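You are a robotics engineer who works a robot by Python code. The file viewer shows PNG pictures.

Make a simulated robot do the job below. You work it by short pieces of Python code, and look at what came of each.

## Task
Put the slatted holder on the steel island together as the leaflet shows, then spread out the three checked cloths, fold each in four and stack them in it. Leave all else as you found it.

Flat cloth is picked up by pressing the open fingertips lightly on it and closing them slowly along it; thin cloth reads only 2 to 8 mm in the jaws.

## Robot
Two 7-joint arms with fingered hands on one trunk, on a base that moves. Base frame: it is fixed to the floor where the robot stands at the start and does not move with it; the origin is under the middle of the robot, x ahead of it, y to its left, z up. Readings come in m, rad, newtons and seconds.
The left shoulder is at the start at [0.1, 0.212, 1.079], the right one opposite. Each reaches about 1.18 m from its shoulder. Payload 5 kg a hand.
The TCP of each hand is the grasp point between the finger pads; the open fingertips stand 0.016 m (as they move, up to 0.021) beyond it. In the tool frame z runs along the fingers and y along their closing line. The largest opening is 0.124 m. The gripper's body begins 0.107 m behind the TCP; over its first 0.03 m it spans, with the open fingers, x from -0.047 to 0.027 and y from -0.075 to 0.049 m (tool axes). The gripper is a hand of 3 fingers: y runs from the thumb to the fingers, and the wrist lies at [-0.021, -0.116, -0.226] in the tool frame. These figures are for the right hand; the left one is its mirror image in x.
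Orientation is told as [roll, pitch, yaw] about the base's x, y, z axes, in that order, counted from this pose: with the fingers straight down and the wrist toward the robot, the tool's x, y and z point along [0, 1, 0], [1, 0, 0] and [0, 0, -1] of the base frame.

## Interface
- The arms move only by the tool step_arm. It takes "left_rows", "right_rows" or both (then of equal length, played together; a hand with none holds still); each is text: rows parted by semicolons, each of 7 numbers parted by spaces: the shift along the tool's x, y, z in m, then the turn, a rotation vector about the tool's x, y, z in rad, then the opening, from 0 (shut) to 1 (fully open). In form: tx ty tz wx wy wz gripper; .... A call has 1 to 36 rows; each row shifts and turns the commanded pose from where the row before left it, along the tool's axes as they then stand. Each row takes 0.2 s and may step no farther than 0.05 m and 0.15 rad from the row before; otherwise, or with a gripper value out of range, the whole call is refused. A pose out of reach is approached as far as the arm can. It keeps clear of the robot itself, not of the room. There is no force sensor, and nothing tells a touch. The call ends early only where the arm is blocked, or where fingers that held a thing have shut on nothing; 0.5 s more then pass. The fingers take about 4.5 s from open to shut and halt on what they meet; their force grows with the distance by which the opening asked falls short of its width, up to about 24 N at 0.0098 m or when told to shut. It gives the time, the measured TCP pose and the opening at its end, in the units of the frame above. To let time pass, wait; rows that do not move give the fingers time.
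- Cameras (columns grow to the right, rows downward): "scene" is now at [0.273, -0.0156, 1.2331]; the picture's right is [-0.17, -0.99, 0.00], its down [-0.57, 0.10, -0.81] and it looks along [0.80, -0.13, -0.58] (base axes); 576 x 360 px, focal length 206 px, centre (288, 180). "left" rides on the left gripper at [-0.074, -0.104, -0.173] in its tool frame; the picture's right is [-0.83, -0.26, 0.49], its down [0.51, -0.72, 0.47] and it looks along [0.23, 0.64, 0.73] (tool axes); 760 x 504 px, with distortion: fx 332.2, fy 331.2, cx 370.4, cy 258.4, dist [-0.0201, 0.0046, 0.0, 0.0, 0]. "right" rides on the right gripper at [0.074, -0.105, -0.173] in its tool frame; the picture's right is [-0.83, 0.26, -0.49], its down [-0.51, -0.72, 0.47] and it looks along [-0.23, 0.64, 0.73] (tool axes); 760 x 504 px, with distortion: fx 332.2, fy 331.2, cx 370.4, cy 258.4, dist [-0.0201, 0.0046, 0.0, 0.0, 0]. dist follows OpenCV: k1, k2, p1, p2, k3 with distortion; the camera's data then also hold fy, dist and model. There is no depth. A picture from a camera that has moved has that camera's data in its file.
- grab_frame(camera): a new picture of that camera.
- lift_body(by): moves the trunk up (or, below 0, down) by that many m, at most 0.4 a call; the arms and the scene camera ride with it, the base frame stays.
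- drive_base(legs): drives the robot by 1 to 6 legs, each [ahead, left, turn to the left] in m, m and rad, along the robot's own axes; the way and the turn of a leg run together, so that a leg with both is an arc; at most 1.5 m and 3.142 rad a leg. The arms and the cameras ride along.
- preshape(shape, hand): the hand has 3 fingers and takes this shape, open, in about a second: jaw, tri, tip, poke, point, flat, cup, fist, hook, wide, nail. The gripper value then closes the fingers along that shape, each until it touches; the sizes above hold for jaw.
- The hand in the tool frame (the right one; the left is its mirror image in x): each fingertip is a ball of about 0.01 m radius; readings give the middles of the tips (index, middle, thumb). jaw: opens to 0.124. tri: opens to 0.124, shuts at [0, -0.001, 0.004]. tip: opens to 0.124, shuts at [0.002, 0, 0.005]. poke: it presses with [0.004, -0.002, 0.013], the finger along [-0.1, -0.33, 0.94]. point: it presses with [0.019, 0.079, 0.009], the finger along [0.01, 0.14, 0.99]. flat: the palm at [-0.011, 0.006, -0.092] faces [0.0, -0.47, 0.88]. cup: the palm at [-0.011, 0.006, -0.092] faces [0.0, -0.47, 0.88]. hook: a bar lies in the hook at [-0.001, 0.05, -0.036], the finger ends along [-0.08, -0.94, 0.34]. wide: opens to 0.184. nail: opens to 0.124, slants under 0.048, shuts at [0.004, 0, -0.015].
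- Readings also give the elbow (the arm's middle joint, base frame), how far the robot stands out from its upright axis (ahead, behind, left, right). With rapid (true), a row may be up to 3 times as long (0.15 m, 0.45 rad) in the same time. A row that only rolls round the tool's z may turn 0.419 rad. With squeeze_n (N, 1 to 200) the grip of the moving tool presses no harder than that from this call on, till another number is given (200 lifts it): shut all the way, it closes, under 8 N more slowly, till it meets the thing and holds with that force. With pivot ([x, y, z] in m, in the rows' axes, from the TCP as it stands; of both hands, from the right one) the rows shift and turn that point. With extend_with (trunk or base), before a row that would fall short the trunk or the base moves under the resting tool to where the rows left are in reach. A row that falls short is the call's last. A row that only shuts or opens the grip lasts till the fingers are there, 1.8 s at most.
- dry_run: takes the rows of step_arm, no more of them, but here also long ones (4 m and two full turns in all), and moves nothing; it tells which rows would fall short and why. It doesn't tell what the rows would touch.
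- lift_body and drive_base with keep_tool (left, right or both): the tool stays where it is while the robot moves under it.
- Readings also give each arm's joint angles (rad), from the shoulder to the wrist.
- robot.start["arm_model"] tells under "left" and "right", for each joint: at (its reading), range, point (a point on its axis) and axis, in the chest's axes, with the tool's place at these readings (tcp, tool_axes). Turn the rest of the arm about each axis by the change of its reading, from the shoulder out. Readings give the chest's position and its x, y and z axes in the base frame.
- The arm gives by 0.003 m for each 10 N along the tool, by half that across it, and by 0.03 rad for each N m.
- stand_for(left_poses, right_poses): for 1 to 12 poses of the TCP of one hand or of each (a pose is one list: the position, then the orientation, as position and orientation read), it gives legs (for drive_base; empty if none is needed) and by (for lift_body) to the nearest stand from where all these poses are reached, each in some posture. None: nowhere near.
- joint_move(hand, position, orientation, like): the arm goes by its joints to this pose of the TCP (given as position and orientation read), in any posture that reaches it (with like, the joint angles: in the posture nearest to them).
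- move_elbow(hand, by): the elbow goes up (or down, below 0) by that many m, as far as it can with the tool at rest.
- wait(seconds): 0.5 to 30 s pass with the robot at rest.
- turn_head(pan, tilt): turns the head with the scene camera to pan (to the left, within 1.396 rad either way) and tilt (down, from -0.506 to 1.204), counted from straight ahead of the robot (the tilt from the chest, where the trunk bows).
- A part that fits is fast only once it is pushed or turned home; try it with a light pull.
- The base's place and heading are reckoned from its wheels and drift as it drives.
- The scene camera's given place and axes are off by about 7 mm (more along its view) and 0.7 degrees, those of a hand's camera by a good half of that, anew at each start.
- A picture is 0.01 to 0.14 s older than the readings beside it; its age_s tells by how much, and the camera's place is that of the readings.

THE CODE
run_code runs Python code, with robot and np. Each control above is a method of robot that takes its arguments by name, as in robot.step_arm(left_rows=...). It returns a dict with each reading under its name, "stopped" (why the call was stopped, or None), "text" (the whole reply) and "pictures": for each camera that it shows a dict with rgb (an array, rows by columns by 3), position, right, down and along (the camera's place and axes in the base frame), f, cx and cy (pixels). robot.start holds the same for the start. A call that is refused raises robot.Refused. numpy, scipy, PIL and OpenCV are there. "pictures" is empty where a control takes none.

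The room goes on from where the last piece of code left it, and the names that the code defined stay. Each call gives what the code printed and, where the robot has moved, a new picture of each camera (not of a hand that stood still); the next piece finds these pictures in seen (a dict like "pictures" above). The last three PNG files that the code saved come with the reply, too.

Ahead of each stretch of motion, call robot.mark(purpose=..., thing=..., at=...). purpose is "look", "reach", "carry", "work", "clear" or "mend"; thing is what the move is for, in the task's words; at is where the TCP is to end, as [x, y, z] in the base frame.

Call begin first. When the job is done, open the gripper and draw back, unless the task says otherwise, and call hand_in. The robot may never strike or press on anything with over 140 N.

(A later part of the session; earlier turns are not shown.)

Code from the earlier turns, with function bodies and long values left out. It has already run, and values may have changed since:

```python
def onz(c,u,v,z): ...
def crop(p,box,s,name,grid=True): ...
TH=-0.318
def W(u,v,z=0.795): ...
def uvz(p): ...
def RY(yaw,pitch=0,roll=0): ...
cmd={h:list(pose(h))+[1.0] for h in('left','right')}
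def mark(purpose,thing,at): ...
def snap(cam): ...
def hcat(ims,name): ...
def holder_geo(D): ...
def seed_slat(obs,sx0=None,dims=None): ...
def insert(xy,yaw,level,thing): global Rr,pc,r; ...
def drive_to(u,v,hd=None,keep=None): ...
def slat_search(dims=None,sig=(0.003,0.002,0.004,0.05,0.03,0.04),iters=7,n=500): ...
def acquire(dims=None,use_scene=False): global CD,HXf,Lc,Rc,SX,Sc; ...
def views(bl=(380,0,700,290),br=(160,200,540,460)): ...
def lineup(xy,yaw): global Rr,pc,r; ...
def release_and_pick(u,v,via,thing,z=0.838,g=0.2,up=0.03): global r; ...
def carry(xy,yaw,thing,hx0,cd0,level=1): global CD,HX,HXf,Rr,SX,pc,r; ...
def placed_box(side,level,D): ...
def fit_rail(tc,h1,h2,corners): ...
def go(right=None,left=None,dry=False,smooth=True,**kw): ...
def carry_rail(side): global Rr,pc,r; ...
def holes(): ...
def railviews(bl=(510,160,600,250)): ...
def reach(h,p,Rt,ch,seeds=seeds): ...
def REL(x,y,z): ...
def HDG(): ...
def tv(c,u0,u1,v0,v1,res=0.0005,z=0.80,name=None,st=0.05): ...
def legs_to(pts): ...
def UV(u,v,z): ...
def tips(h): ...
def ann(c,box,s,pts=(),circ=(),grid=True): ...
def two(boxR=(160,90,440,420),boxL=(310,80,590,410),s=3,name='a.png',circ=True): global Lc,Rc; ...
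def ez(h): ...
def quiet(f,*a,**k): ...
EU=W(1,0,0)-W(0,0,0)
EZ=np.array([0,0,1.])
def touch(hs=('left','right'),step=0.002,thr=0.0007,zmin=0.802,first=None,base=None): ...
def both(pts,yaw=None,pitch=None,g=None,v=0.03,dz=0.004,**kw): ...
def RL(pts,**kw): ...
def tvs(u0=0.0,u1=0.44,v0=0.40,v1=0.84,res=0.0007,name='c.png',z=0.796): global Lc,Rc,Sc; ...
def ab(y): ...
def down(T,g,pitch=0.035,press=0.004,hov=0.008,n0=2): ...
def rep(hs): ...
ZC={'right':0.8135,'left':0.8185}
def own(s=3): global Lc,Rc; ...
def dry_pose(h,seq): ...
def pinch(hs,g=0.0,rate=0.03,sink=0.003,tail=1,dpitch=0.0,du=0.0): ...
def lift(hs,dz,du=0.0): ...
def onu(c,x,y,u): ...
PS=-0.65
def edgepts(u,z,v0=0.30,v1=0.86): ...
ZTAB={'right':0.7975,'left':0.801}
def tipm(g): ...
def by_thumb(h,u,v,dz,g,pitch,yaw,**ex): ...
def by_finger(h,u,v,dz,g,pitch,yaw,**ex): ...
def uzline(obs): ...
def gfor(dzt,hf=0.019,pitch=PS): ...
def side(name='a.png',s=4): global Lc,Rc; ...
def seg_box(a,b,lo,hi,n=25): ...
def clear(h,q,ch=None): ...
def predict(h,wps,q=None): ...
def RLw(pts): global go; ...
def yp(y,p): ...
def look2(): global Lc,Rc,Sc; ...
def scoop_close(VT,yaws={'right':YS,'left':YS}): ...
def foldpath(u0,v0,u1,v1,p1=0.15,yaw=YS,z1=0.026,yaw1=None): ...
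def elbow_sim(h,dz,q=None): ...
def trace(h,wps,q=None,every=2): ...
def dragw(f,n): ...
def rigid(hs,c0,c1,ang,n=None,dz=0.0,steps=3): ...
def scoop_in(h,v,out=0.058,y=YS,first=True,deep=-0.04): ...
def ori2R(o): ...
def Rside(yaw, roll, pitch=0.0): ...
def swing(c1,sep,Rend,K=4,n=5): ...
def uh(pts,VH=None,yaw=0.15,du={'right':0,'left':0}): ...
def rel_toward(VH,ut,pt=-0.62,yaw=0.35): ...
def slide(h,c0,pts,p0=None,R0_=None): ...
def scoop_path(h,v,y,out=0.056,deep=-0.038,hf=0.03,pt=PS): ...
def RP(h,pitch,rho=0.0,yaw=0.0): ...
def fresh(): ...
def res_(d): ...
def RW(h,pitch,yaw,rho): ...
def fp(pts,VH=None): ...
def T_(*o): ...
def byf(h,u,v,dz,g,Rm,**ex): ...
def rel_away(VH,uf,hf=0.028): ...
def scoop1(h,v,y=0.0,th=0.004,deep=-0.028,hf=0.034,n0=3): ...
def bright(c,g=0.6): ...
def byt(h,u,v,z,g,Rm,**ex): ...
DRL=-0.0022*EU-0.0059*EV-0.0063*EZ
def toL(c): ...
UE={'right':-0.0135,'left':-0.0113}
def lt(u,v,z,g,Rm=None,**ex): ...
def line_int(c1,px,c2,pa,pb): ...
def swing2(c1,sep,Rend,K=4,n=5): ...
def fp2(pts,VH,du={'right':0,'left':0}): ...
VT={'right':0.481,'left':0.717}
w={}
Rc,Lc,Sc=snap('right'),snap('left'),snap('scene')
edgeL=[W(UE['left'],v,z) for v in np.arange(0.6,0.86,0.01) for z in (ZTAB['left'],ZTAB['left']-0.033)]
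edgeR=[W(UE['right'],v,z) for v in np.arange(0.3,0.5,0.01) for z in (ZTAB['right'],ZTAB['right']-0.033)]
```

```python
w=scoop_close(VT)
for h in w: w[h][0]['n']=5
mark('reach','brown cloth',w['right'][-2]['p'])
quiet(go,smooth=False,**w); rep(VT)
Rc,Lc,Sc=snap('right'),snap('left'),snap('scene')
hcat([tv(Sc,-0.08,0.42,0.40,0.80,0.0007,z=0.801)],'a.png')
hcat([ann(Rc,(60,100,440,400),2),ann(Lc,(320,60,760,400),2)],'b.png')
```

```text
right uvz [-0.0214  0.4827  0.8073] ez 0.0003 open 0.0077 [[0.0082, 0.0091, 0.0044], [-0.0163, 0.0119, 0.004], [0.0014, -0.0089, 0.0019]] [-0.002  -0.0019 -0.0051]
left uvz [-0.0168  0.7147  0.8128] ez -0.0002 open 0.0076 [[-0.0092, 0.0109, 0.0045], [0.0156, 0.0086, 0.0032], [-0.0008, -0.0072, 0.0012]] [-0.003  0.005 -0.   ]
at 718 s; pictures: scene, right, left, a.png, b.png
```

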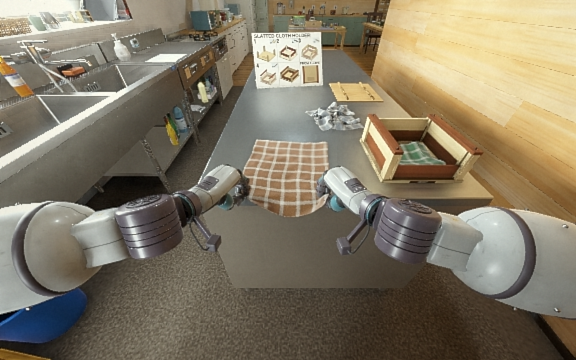

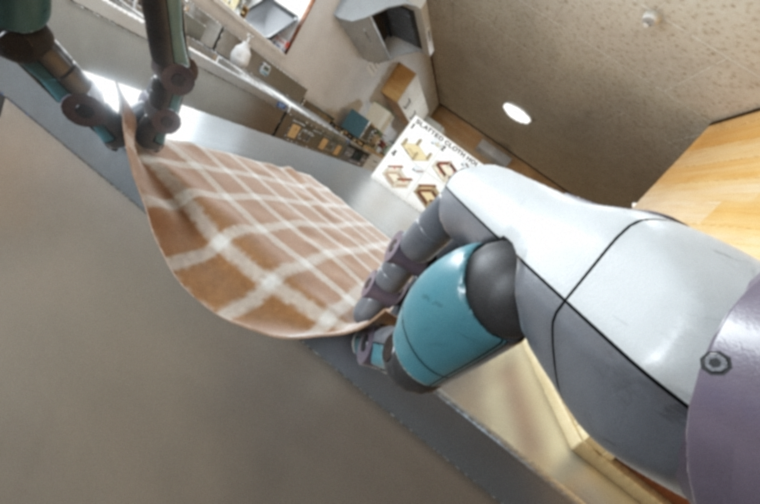

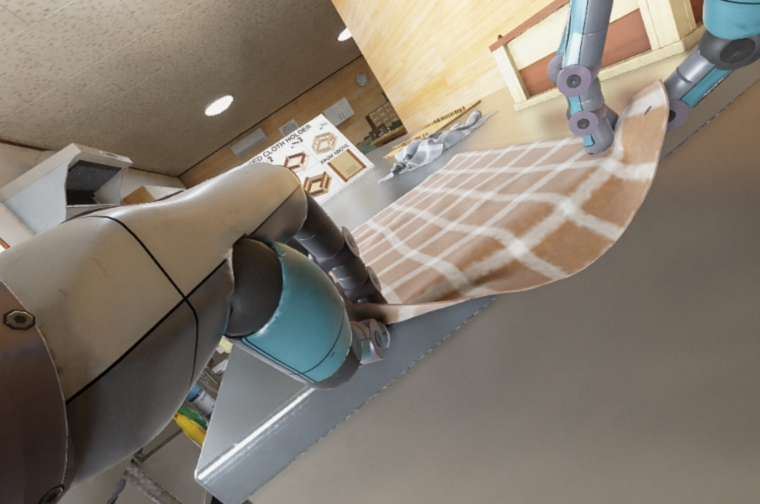

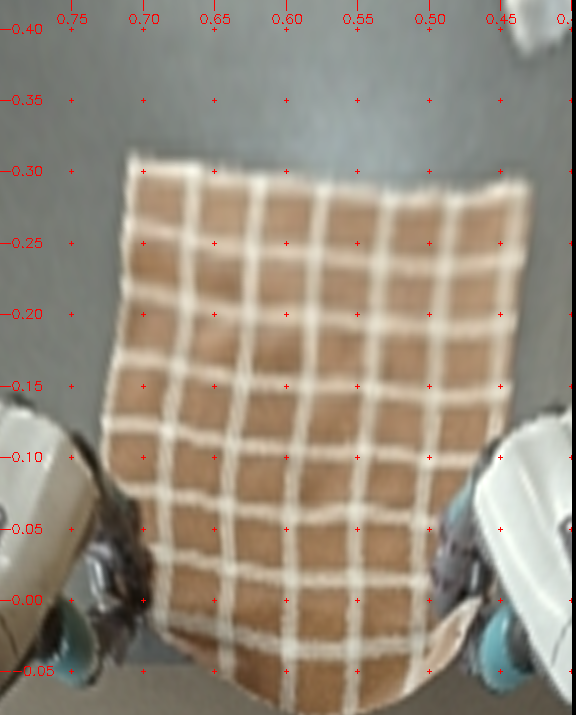

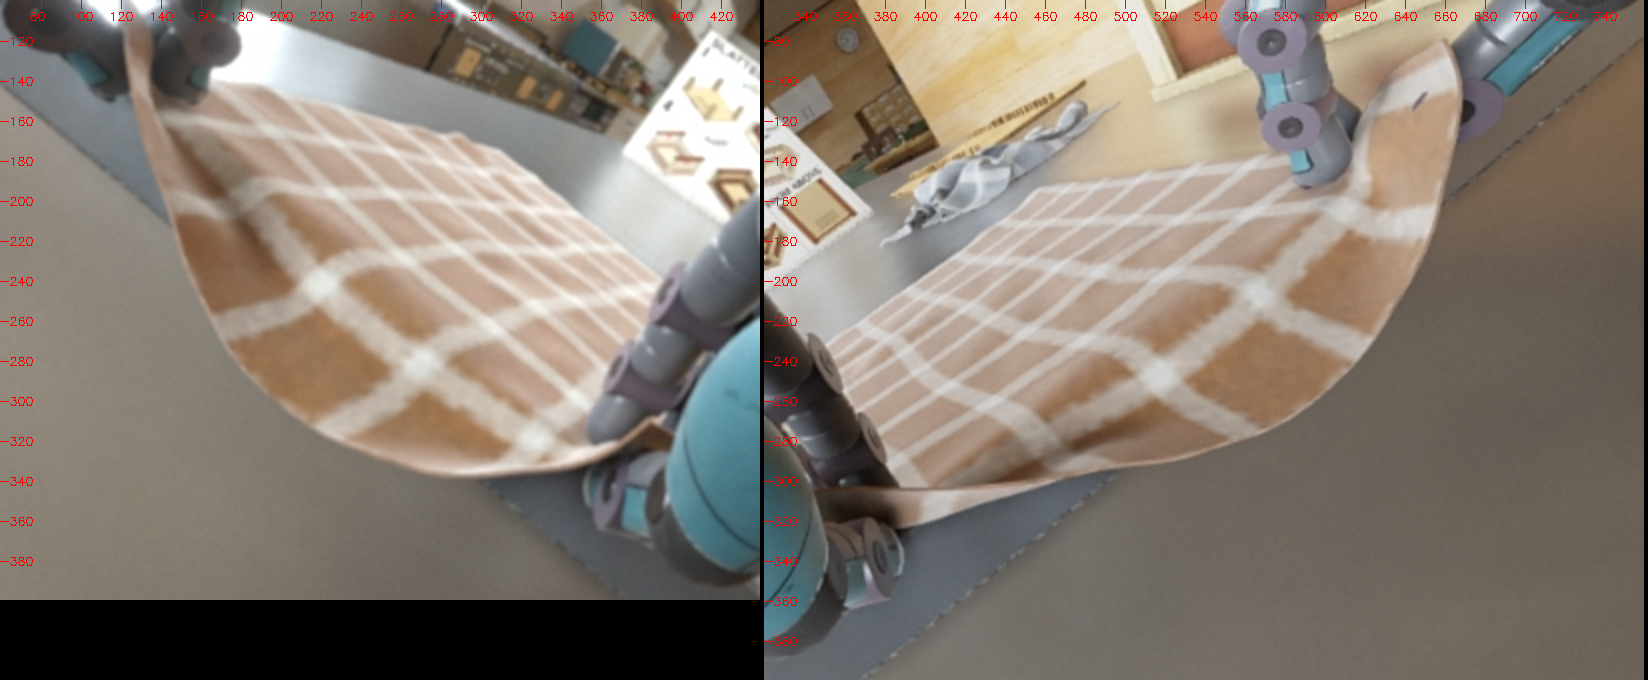

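```python
def fp3(pts,sep,du=0.0):
    """pts: u,vc,H,pitch,yaw,rho,skew,n in the left hand's frame"""
    w={'right':[],'left':[]}
    for u,vc,H,pt,yaw,rho,sk,n in pts:
        for h,sg in(('right',-1),('left',1)):
            w[h].append(dict(p=W(u+sg*sk/2,vc+sg*np.sqrt(sep**2-sk**2)/2,ZTAB['left']+H)+(DRL if h=='right' else 0),R=RP(h,pt,rho,yaw),n=n))
    return w
sepB=np.linalg.norm(cmd['left'][0]-(cmd['right'][0]-DRL)); print(sepB,uvz(cmd['left'][0]),uvz(cmd['right'][0]-DRL))
sepB=0.231
w=fp3([(-0.014,0.602,0.04,-0.5,0.3,0.02,0.003,3),(0.015,0.598,0.10,-0.35,0.2,0.08,0.006,4),(0.066,0.592,0.15,-0.05,0.12,0.13,0.012,5),(0.12,0.586,0.112,0.25,0.05,0.15,0.016,5),(0.16,0.583,0.07,0.4,0.02,0.15,0.018,4)],sepB)
rr=go(dry=True,**w)
if 'every row' in rr['text']:
    mark('work','brown cloth',w['right'][-1]['p'])
    quiet(go,**w); rep(VT)
    Rc,Lc,Sc=snap('right'),snap('left'),snap('scene')
    hcat([tv(c,-0.02,0.30,0.41,0.75,0.0005,z=0.804) for c in (Lc,toL(Rc))],'a.png')
    crop(Sc,(220,100,350,210),8,'b.png')
```

```text
0.22573905818147524 [-0.0178  0.7148  0.813 ] [-0.0178  0.4891  0.8133]
21 every row is in reach
right uvz [0.1476 0.4611 0.8649] ez 0.0002 open 0.0039 [[0.0083, 0.0102, 0.0054], [-0.0153, 0.0082, 0.0027], [-0.0003, -0.0087, 0.0015]] [-0.0051  0.0004  0.0002]
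left uvz [0.1688 0.698  0.8711] ez 0.0001 open 0.0 [[-0.0098, 0.0094, 0.0048], [0.015, 0.0051, 0.0031], [-0.0008, -0.0071, 0.0014]] [-0.0038 -0.0026  0.0015]
at 723 s; pictures: scene, right, left, a.png, b.png
```

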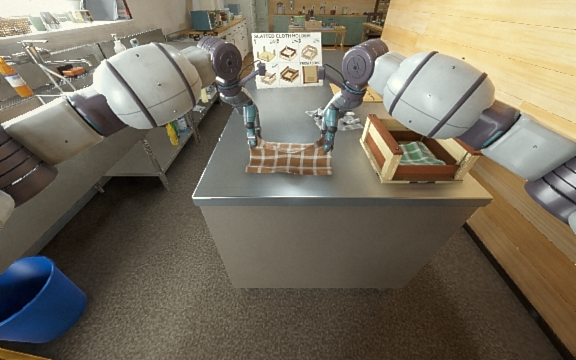

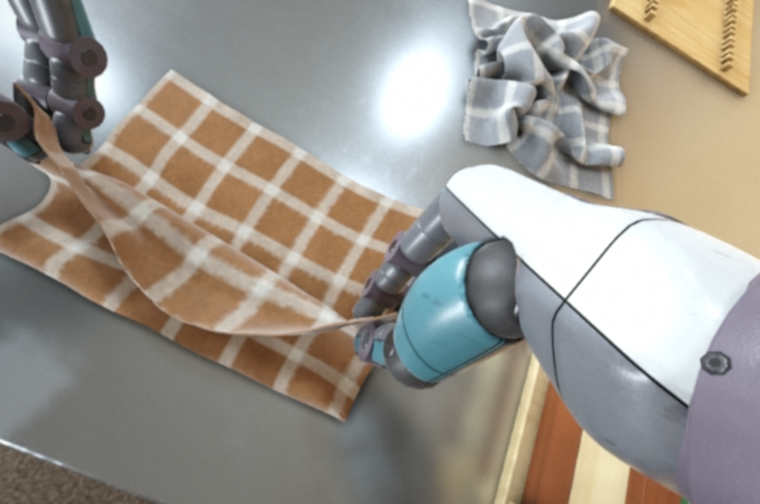

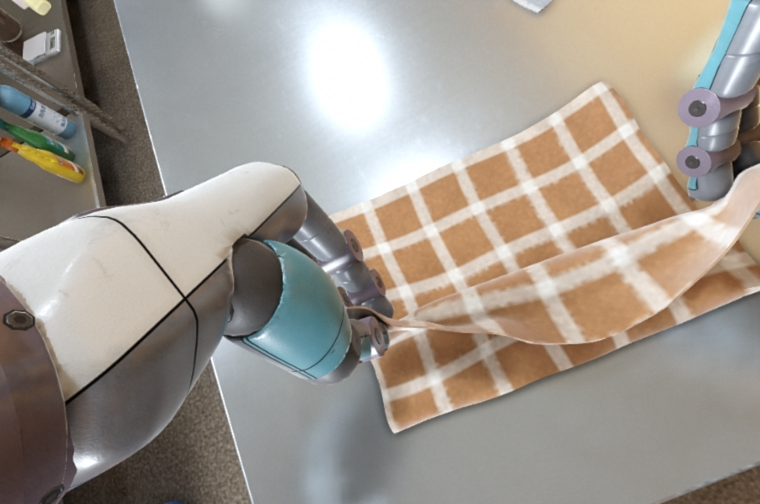

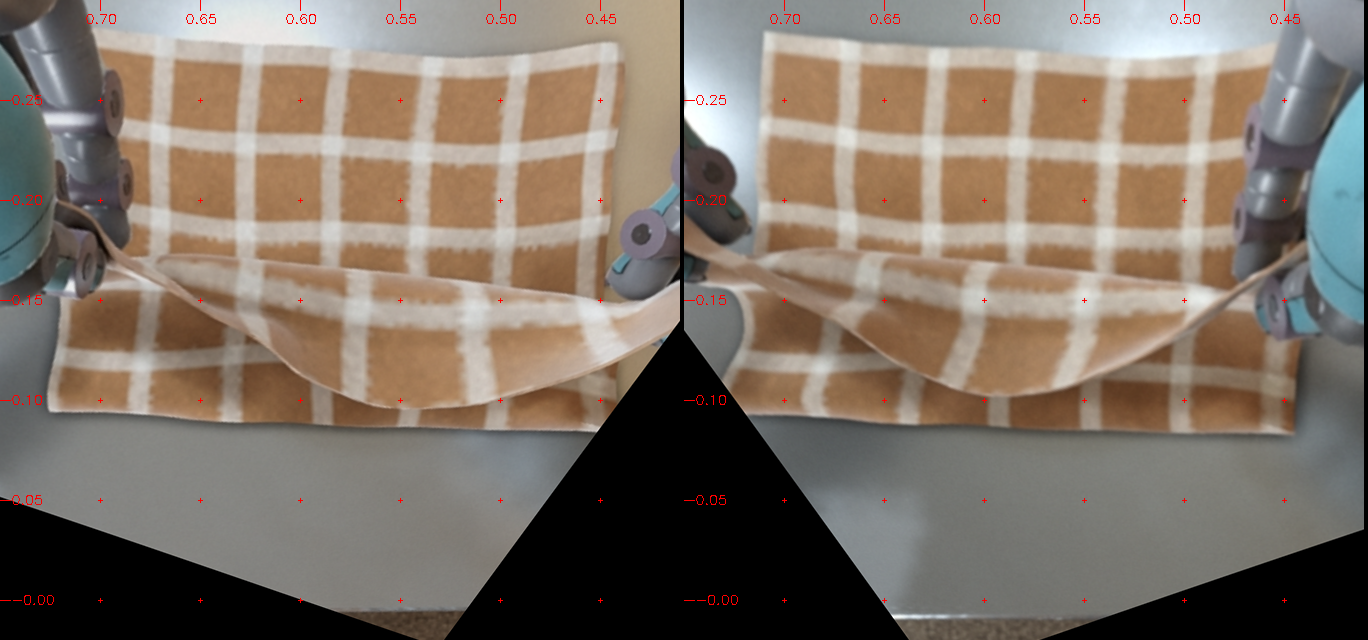

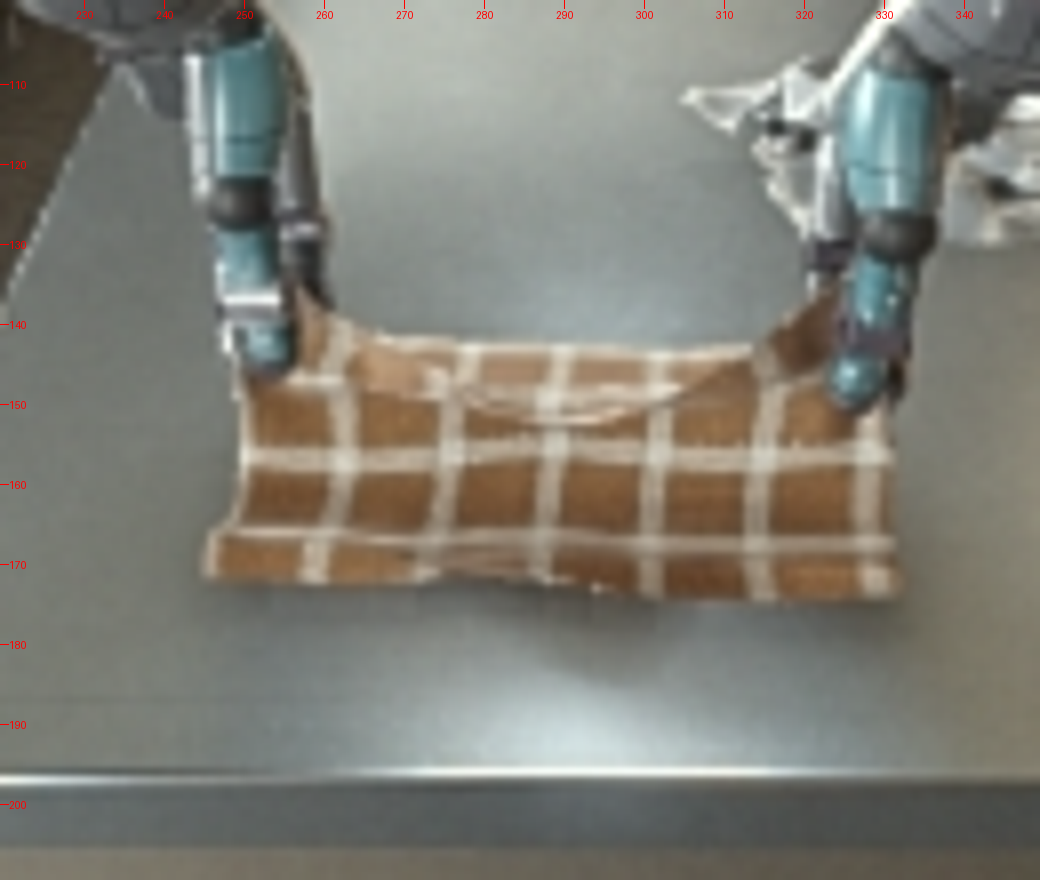

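```python
w=fp3([(0.185,0.581,0.075,0.45,-0.15,0.3,0.016,4),(0.205,0.579,0.07,0.5,-0.35,0.36,0.014,4)],0.234)
wE=fp3([(0.24,0.576,0.03,0.5,-0.1,0.25,0.014,4)],0.232)
rr=go(dry=True,**{h:w[h]+wE[h] for h in w}); predict('right',w['right']+wE['right']); predict('left',w['left']+wE['left'])
rr=go(dry=True,**w)
if 'every row' in rr['text']:
    quiet(go,**w); rep(VT)
    Rc,Lc,Sc=snap('right'),snap('left'),snap('scene')
    hcat([tv(c,-0.02,0.30,0.41,0.75,0.0005,z=0.804) for c in (Lc,toL(Rc))],'a.png')
    crop(Sc,(220,100,350,210),8,'b.png')
```

```text
12 every row is in reach
right pred clear holder/table [0.045 0.144] end elbow [-0.1605  0.1673  1.0019] q [ 1.9959  0.4996 -1.1871  1.1383  1.3363 -1.4932  0.8196] e 0.0001
left pred clear holder/table [0.42  0.168] end elbow [-0.1508  0.9703  1.0213] q [ 2.0498  0.4552 -1.2585  1.0547  1.3869 -1.4608  0.7948] e 0.0001
8 every row is in reach
right uvz [0.1954 0.455  0.8639] ez -0.0008 open 0.0039 [[0.0083, 0.0102, 0.0054], [-0.0153, 0.0082, 0.0027], [-0.0003, -0.0087, 0.0015]] [-0.0031 -0.0015 -0.0002]
left uvz [0.2123 0.6954 0.8705] ez -0.0005 open 0.0 [[-0.0098, 0.0094, 0.0048], [0.0154, 0.0042, 0.0025], [-0.0008, -0.0071, 0.0014]] [-0.0025  0.0039  0.0047]
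at 726 s; pictures: scene, right, left, a.png, b.png
```

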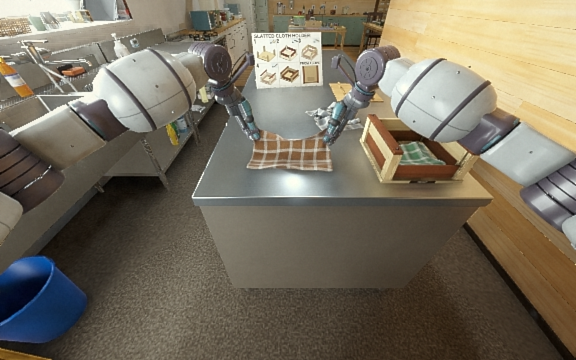

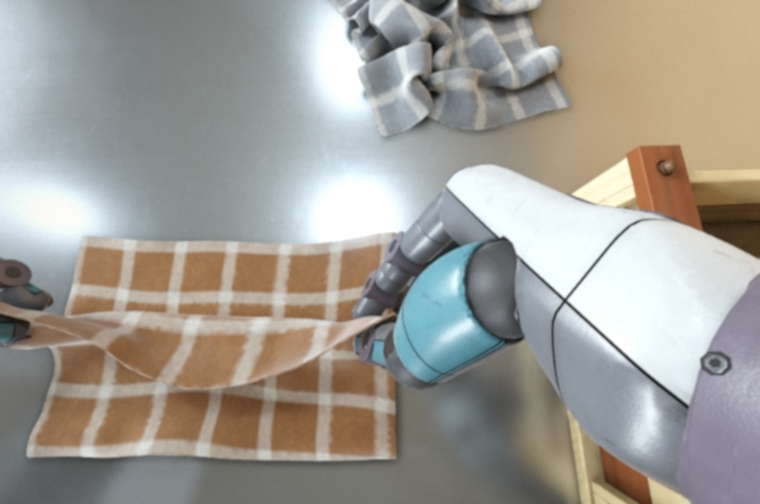

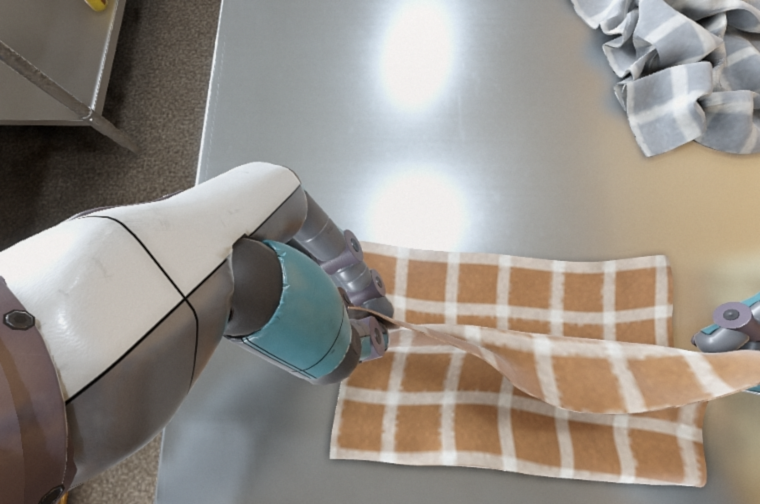

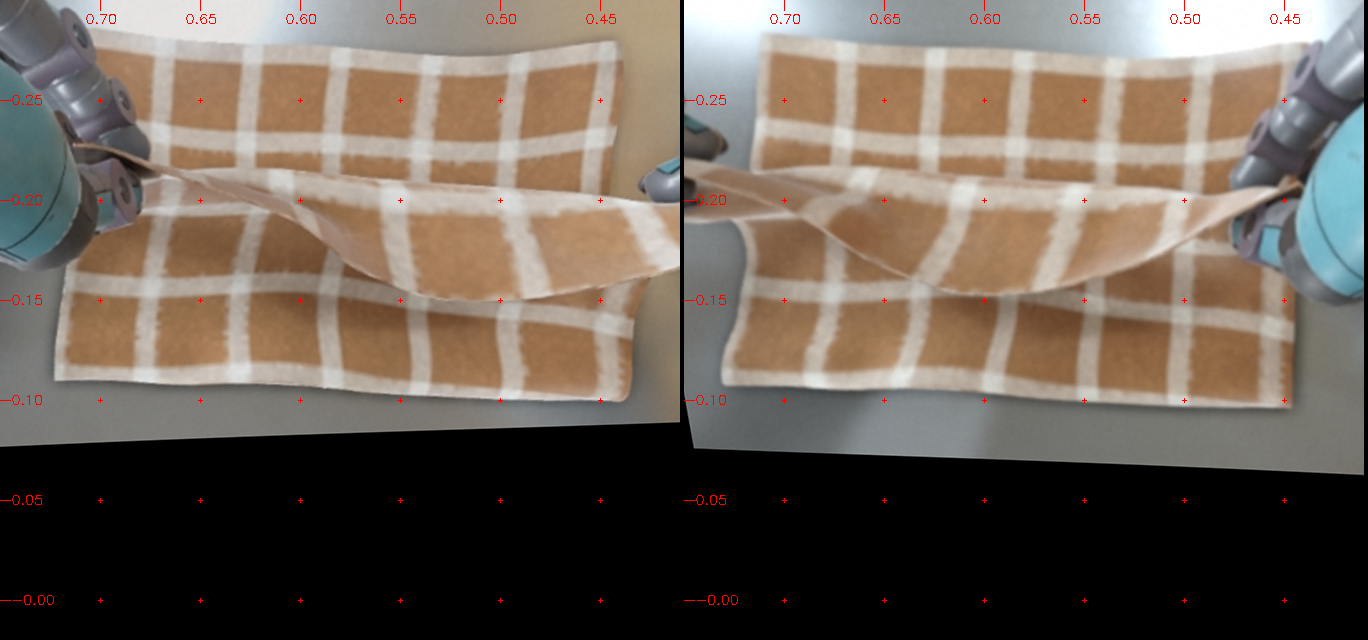

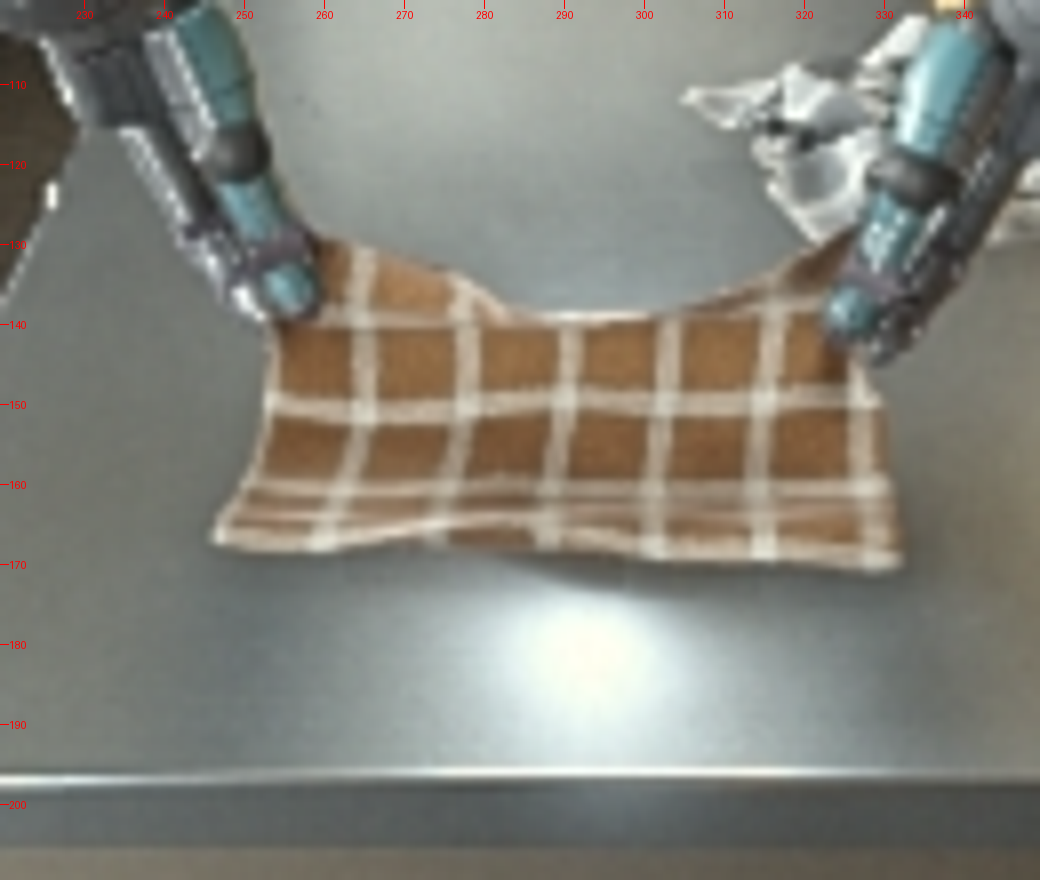

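```python
for pt,yw,rho in ((0.6,-0.5,0.25),(0.7,-0.4,0.2),(0.55,-0.6,0.3)):
    wE=fp3([(0.238,0.577,0.032,pt,yw,rho,0.02,5)],0.236)
    rr=go(dry=True,**wE); predict('right',wE['right']); predict('left',wE['left'])
```

```text
5 every row is in reach
right pred clear holder/table [0.044 0.142] end elbow [-0.167   0.1544  0.997 ] q [ 1.9816  0.5287 -1.1735  1.1984  1.3177 -1.5506  1.2557] e 0.0000
left pred clear holder/table [0.428 0.169] end elbow [-0.1548  0.9806  1.0195] q [ 2.045   0.4785 -1.2542  1.0914  1.3719 -1.5111  1.2178] e 0.0000
5 every row is in reach
right pred clear holder/table [0.044 0.146] end elbow [-0.1504  0.1869  1.0072] q [ 2.0131  0.4548 -1.1834  1.0274  1.3946 -1.6309  1.0558] e 0.0001
left pred clear holder/table [0.428 0.169] end elbow [-0.1387  0.9421  1.0293] q [ 2.0723  0.3928 -1.2603  0.8986  1.4469 -1.5977  1.0028] e 0.0002
5 every row is in reach
right pred clear holder/table [0.044 0.138] end elbow [-0.1788  0.1352  0.9894] q [ 1.957   0.5737 -1.1655  1.3044  1.2558 -1.5038  1.4306] e 0.0000
left pred clear holder/table [0.427 0.169] end elbow [-0.1663  1.0027  1.0126] q [ 2.0245  0.5293 -1.2498  1.2073  1.3103 -1.4602  1.4012] e 0.0000
at 726 s; pictures: scene
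```

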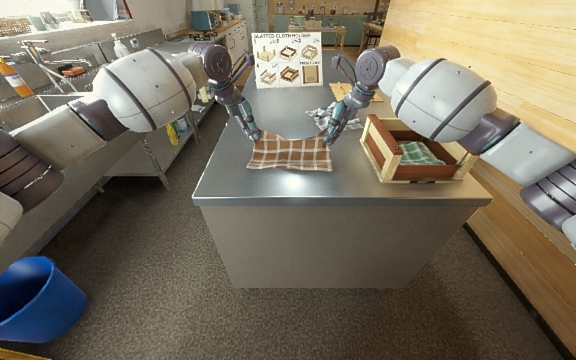

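```python
wE=fp3([(0.238,0.577,0.034,0.78,-0.45,0.2,0.02,7)],0.237)
rr=go(dry=True,**wE); predict('right',wE['right'])
if 'every row' in rr['text']:
    quiet(go,**wE); rep(VT)
    Rc,Lc,Sc=snap('right'),snap('left'),snap('scene')
    hcat([tv(c,0.06,0.34,0.41,0.75,0.0005,z=0.804) for c in (Lc,toL(Rc))],'a.png')
    crop(Sc,(220,100,350,210),8,'b.png')
```

```text
7 every row is in reach
right pred clear holder/table [0.041 0.145] end elbow [-0.1464  0.1967  1.0081] q [ 2.0159  0.4326 -1.1702  0.9572  1.4378 -1.6703  1.0728] e 0.0001
right uvz [0.2248 0.4523 0.8285] ez -0.0002 open 0.0039 [[0.0083, 0.0102, 0.0054], [-0.0153, 0.0082, 0.0027], [-0.0003, -0.0087, 0.0015]] [-0.0029 -0.001  -0.0006]
left uvz [0.2482 0.6941 0.8351] ez 0.0001 open 0.0 [[-0.0098, 0.0094, 0.0048], [0.0154, 0.0042, 0.0025], [0.0001, -0.0075, 0.0024]] [-0.0022 -0.0005  0.0041]
at 729 s; pictures: scene, right, left, a.png, b.png
```

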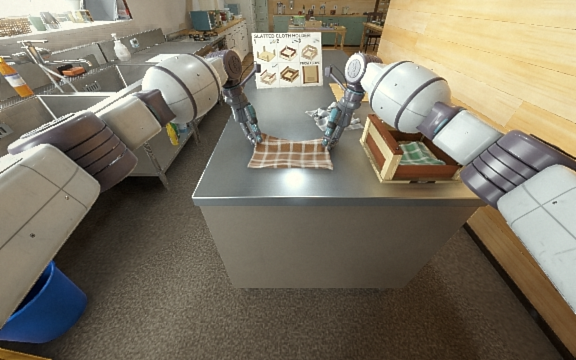

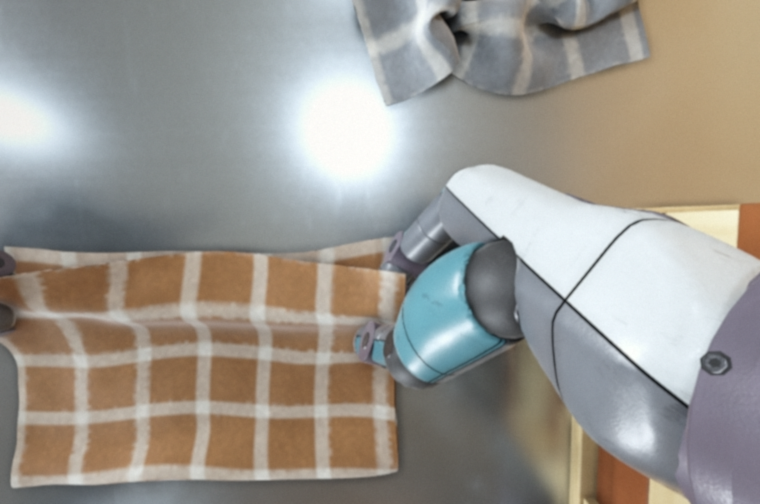

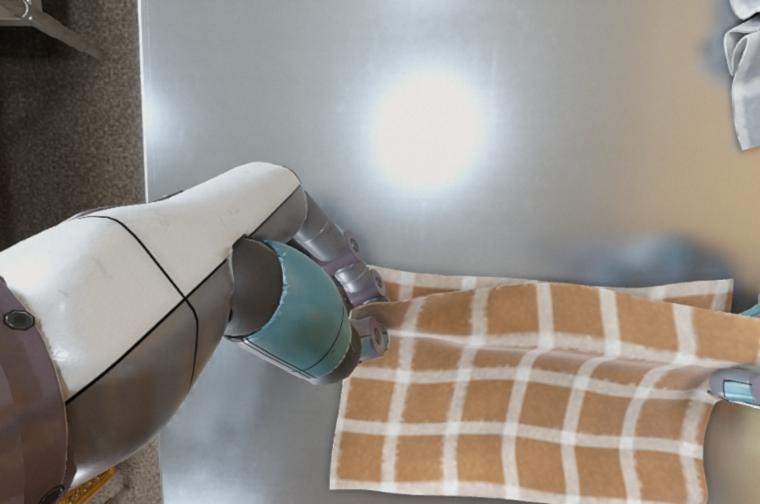

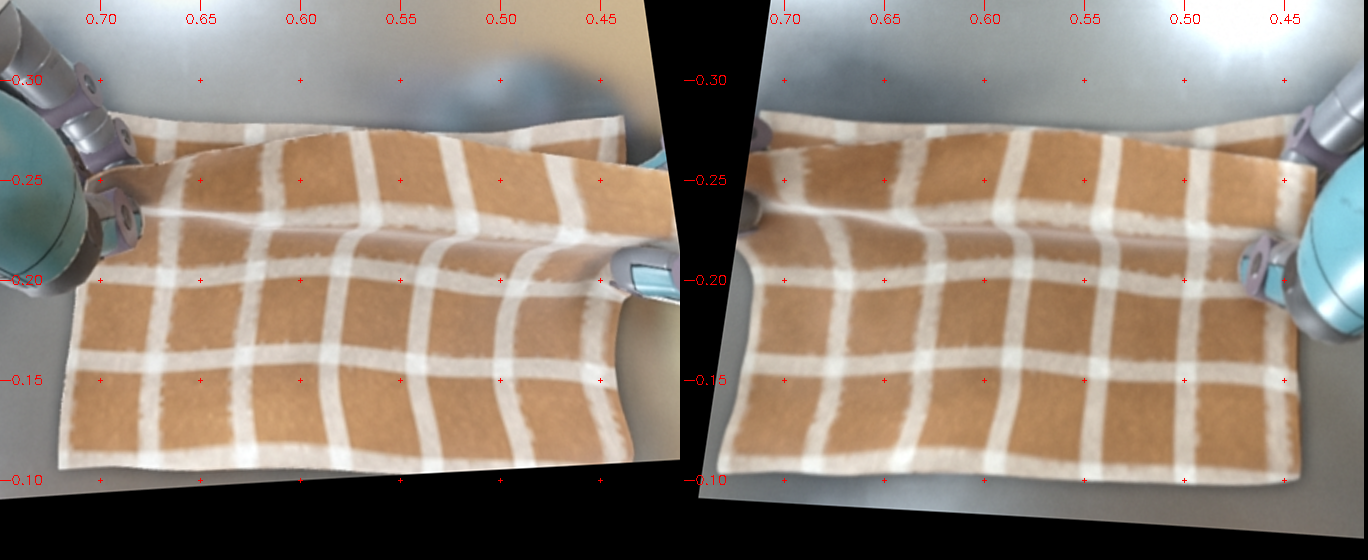

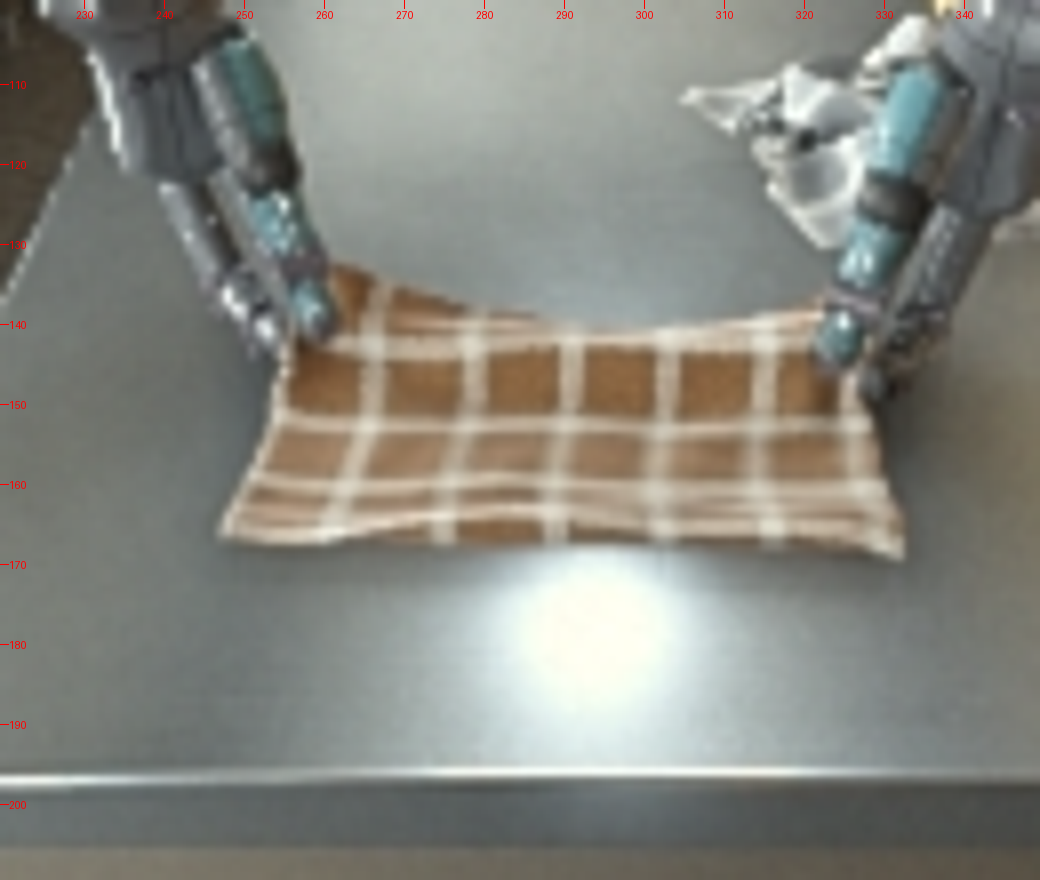

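```python
def rel_away2(hs,pts,hf=0.024):
    """pts: (forward,outward,dz,g,pitch,yaw,rho,n) for the fingertips, from where they stand"""
    w={}
    for h in hs:
        s=1 if h=='right' else -1; f=uvz(cmd[h][0]+cmd[h][1]@tipm(0.0)[0])
        w[h]=[dict(p=cmd[h][0]+0.004*EZ+0.001*EU,g=0.14,n=1),dict(n=2)]+[byf(h,f[0]+a,f[1]-s*b,dz,g,RP(h,pt,rho,yw),n=n) for a,b,dz,g,pt,yw,rho,n in pts]
    return w
w=rel_away2(VT,[(0.016,0.006,0.026,0.25,0.7,-0.4,0.18,3),(0.052,0.018,0.027,0.33,0.5,-0.35,0.15,4),(0.066,0.02,0.075,0.5,0.25,-0.35,0.1,4)])
rr=go(dry=True,smooth=False,**w); predict('right',w['right'])
if 'every row' in rr['text']:
    mark('clear','brown cloth',w['right'][-1]['p'])
    quiet(go,smooth=False,**w); rep(VT)
    Rc,Lc,Sc=snap('right'),snap('left'),snap('scene')
    hcat([tv(c,0.06,0.34,0.41,0.75,0.0006,z=0.804) for c in (Lc,toL(Rc),Sc)],'a.png')
    crop(Sc,(220,100,350,210),8,'b.png')
```

```text
14 every row is in reach
right pred clear holder/table [0.042 0.146] end elbow [-0.1571  0.1626  1.0438] q [ 2.0994  0.5123 -1.269   1.2666  1.0964 -1.5115  1.0964] e 0.0000
right uvz [0.259  0.4441 0.884 ] ez -0.0009 open 0.0596 [[0.009, 0.0402, 0.005], [-0.0163, 0.0405, 0.0052], [0.0001, -0.042, 0.0037]] [ 0.0011 -0.0002 -0.0009]
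left uvz [0.2813 0.7026 0.8905] ez -0.0004 open 0.0593 [[-0.0088, 0.04, 0.005], [0.0159, 0.0402, 0.0051], [-0.0002, -0.0401, 0.0033]] [-0.0018 -0.0025  0.0021]
at 732 s; pictures: scene, right, left, a.png, b.png
```

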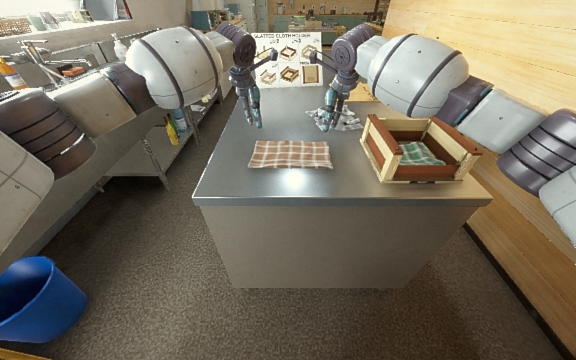

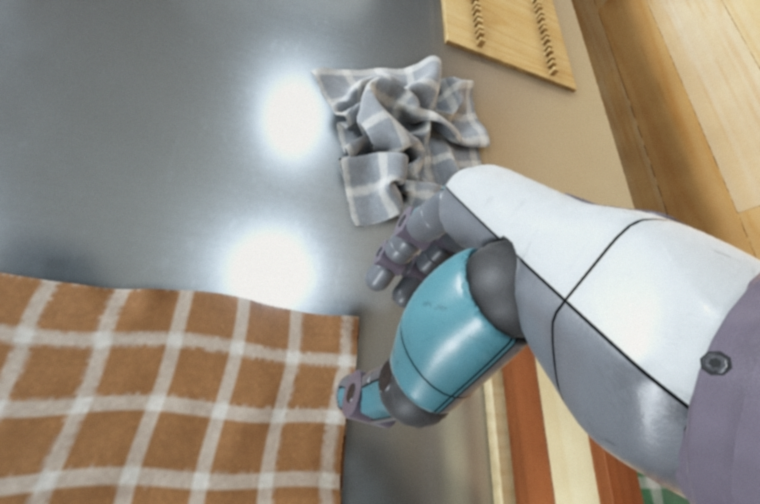

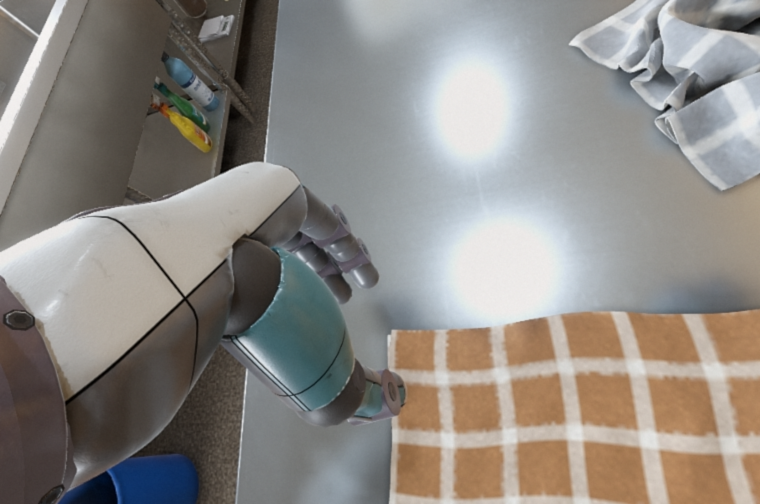

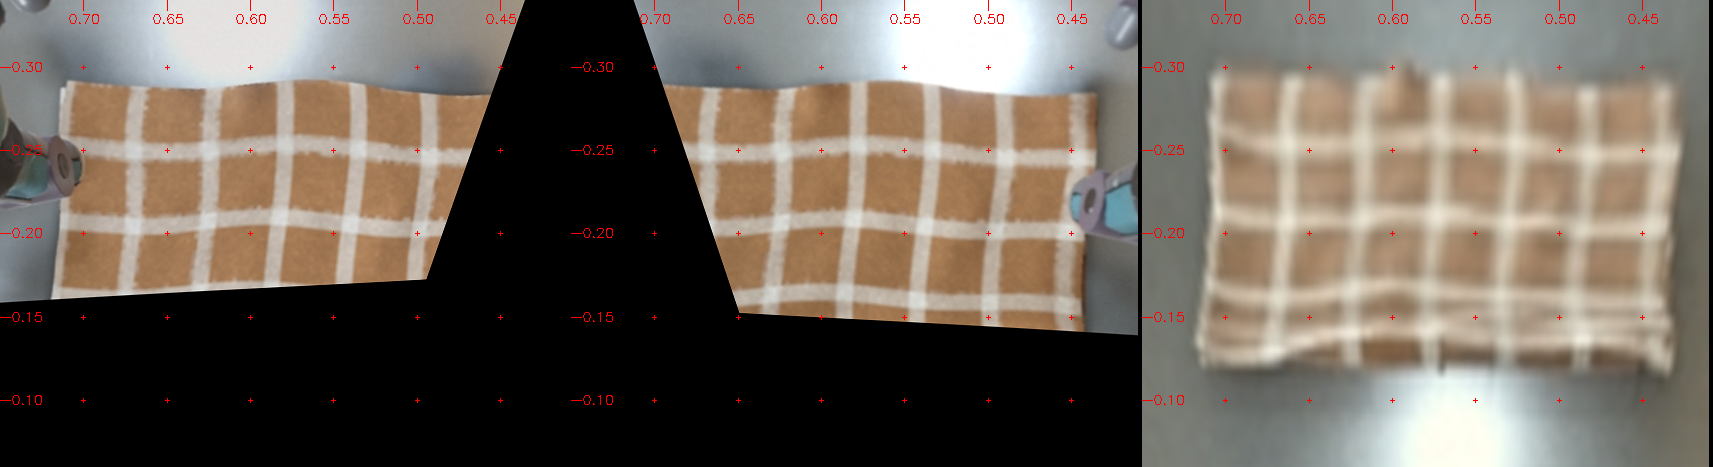

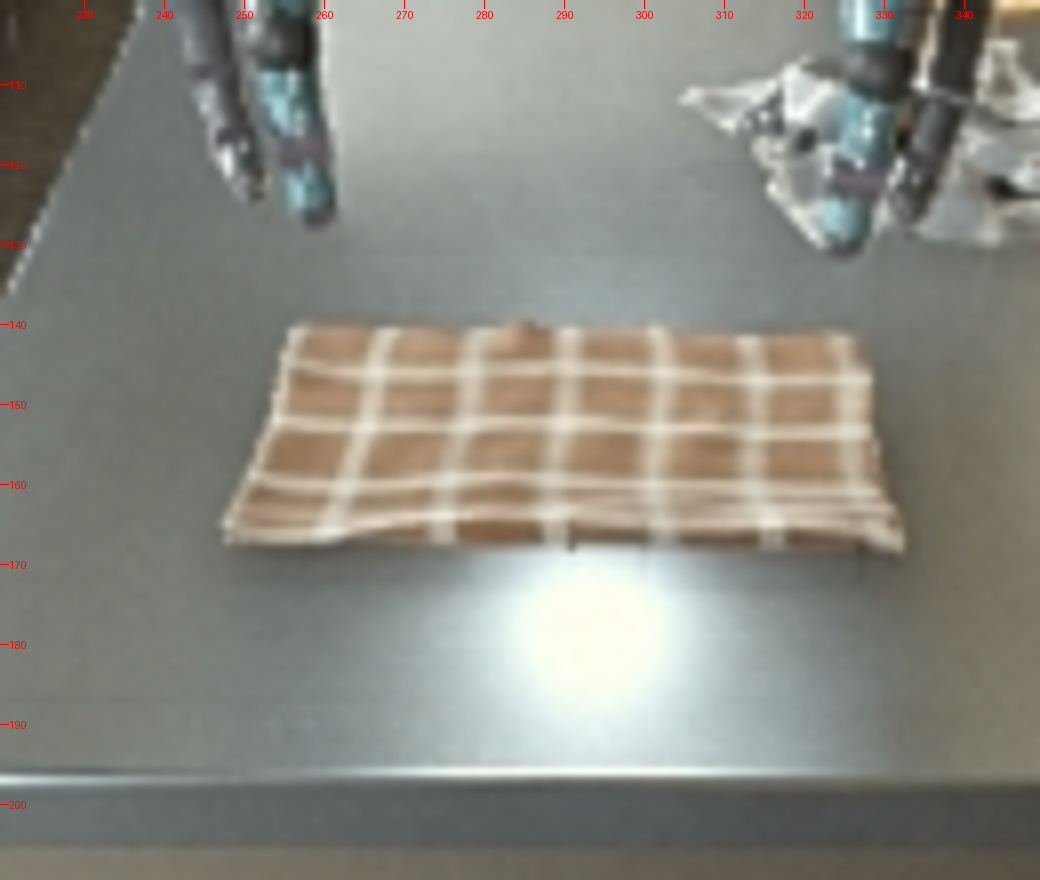

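```python
cS=(0.200,0.571); zc=ZC['right']-0.001
wR=[dict(p=W(0.235,0.49,0.885),R=RP('right',0.12,0.05,-0.5),g=0.7,n=4),dict(p=W(*cS,zc+0.035),R=RY(TH-0.68,0.0),g=0.95,n=6),dict(p=W(*cS,zc+0.008),n=3),dict(p=W(*cS,zc),n=2)]
wL=[dict(p=W(0.24,0.79,0.93),R=RP('left',0.05,0.1,0.0),n=3),dict(p=W(0.08,0.86,0.95),R=RY(TH-0.45,-0.2),g=0.6,n=9),dict(n=3)]
wT=slide('right',cS,[(0.195,0.571,0.3,3),(0.18,0.568,0.8,5),(0.16,0.565,1.3,5),(0.135,0.562,1.61,4),(0.099,0.56,1.61,3)],wR[-1]['p'],wR[1]['R'])
go(right=wR+wT,dry=True); predict('right',wR+wT)
rr=go(right=wR,left=wL,dry=True)
if 'every row' in rr['text']:
    mark('reach','brown cloth',wR[-1]['p'])
    quiet(go,right=wR,left=wL); rep(['right'])
```

```text
35 every row is in reach
right pred clear holder/table [0.058 0.145] end elbow [-0.2024  0.0886  1.0186] q [ 2.0366  0.6937 -1.4342  1.7562  1.3578 -0.9807  0.1481] e 0.0000
16 every row is in reach
right uvz [0.1991 0.5701 0.8133] ez 0.0025 open 0.1152 [[0.0092, 0.0683, 0.0046], [-0.0163, 0.0675, 0.0044], [0.0007, -0.0699, 0.0034]] [-0.01  -0.     0.002]
at 736 s; pictures: scene, right, left
```

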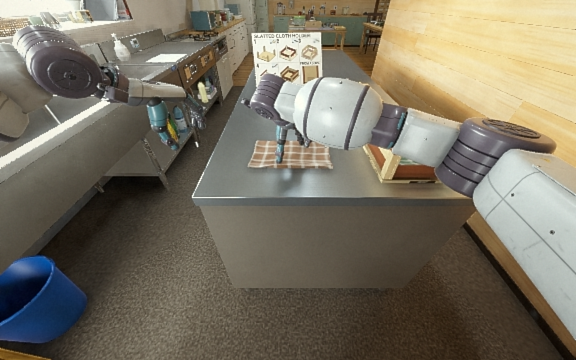

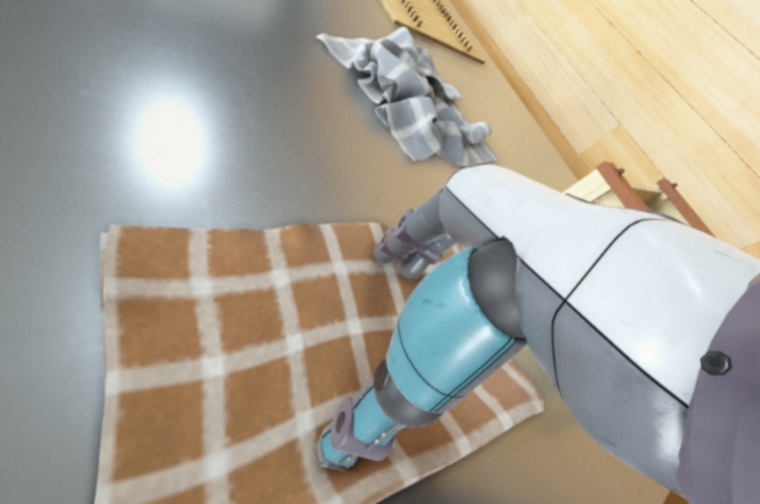

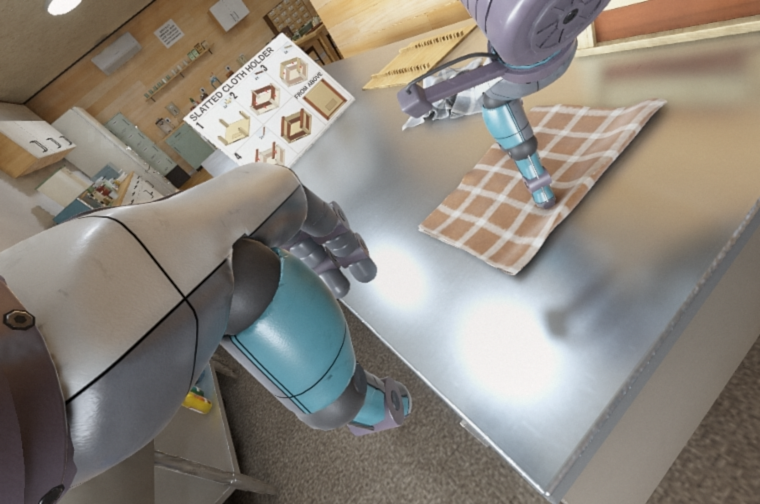

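```python
p0S=cmd['right'][0]-0.001*EZ; R0S=cmd['right'][1]
wT=slide('right',cS,[(0.198,0.571,0.12,2),(0.18,0.568,0.8,7)],p0S,R0S)
mark('work','brown cloth',W(0.099,0.56,zc))
quiet(go,right=wT); rep(['right'])
Rc,Lc,Sc=snap('right'),snap('left'),snap('scene')
hcat([tv(c,0.0,0.38,0.38,0.76,0.0007,z=0.804) for c in (Lc,toL(Rc))],'a.png')
```

```text
right uvz [0.1796 0.5665 0.813 ] ez 0.0032 open 0.1114 [[0.0074, 0.0689, 0.0051], [-0.015, 0.0682, 0.005], [0.0007, -0.0648, 0.0025]] [-0.004 -0.005  0.001]
at 738 s; pictures: scene, right, a.png
```

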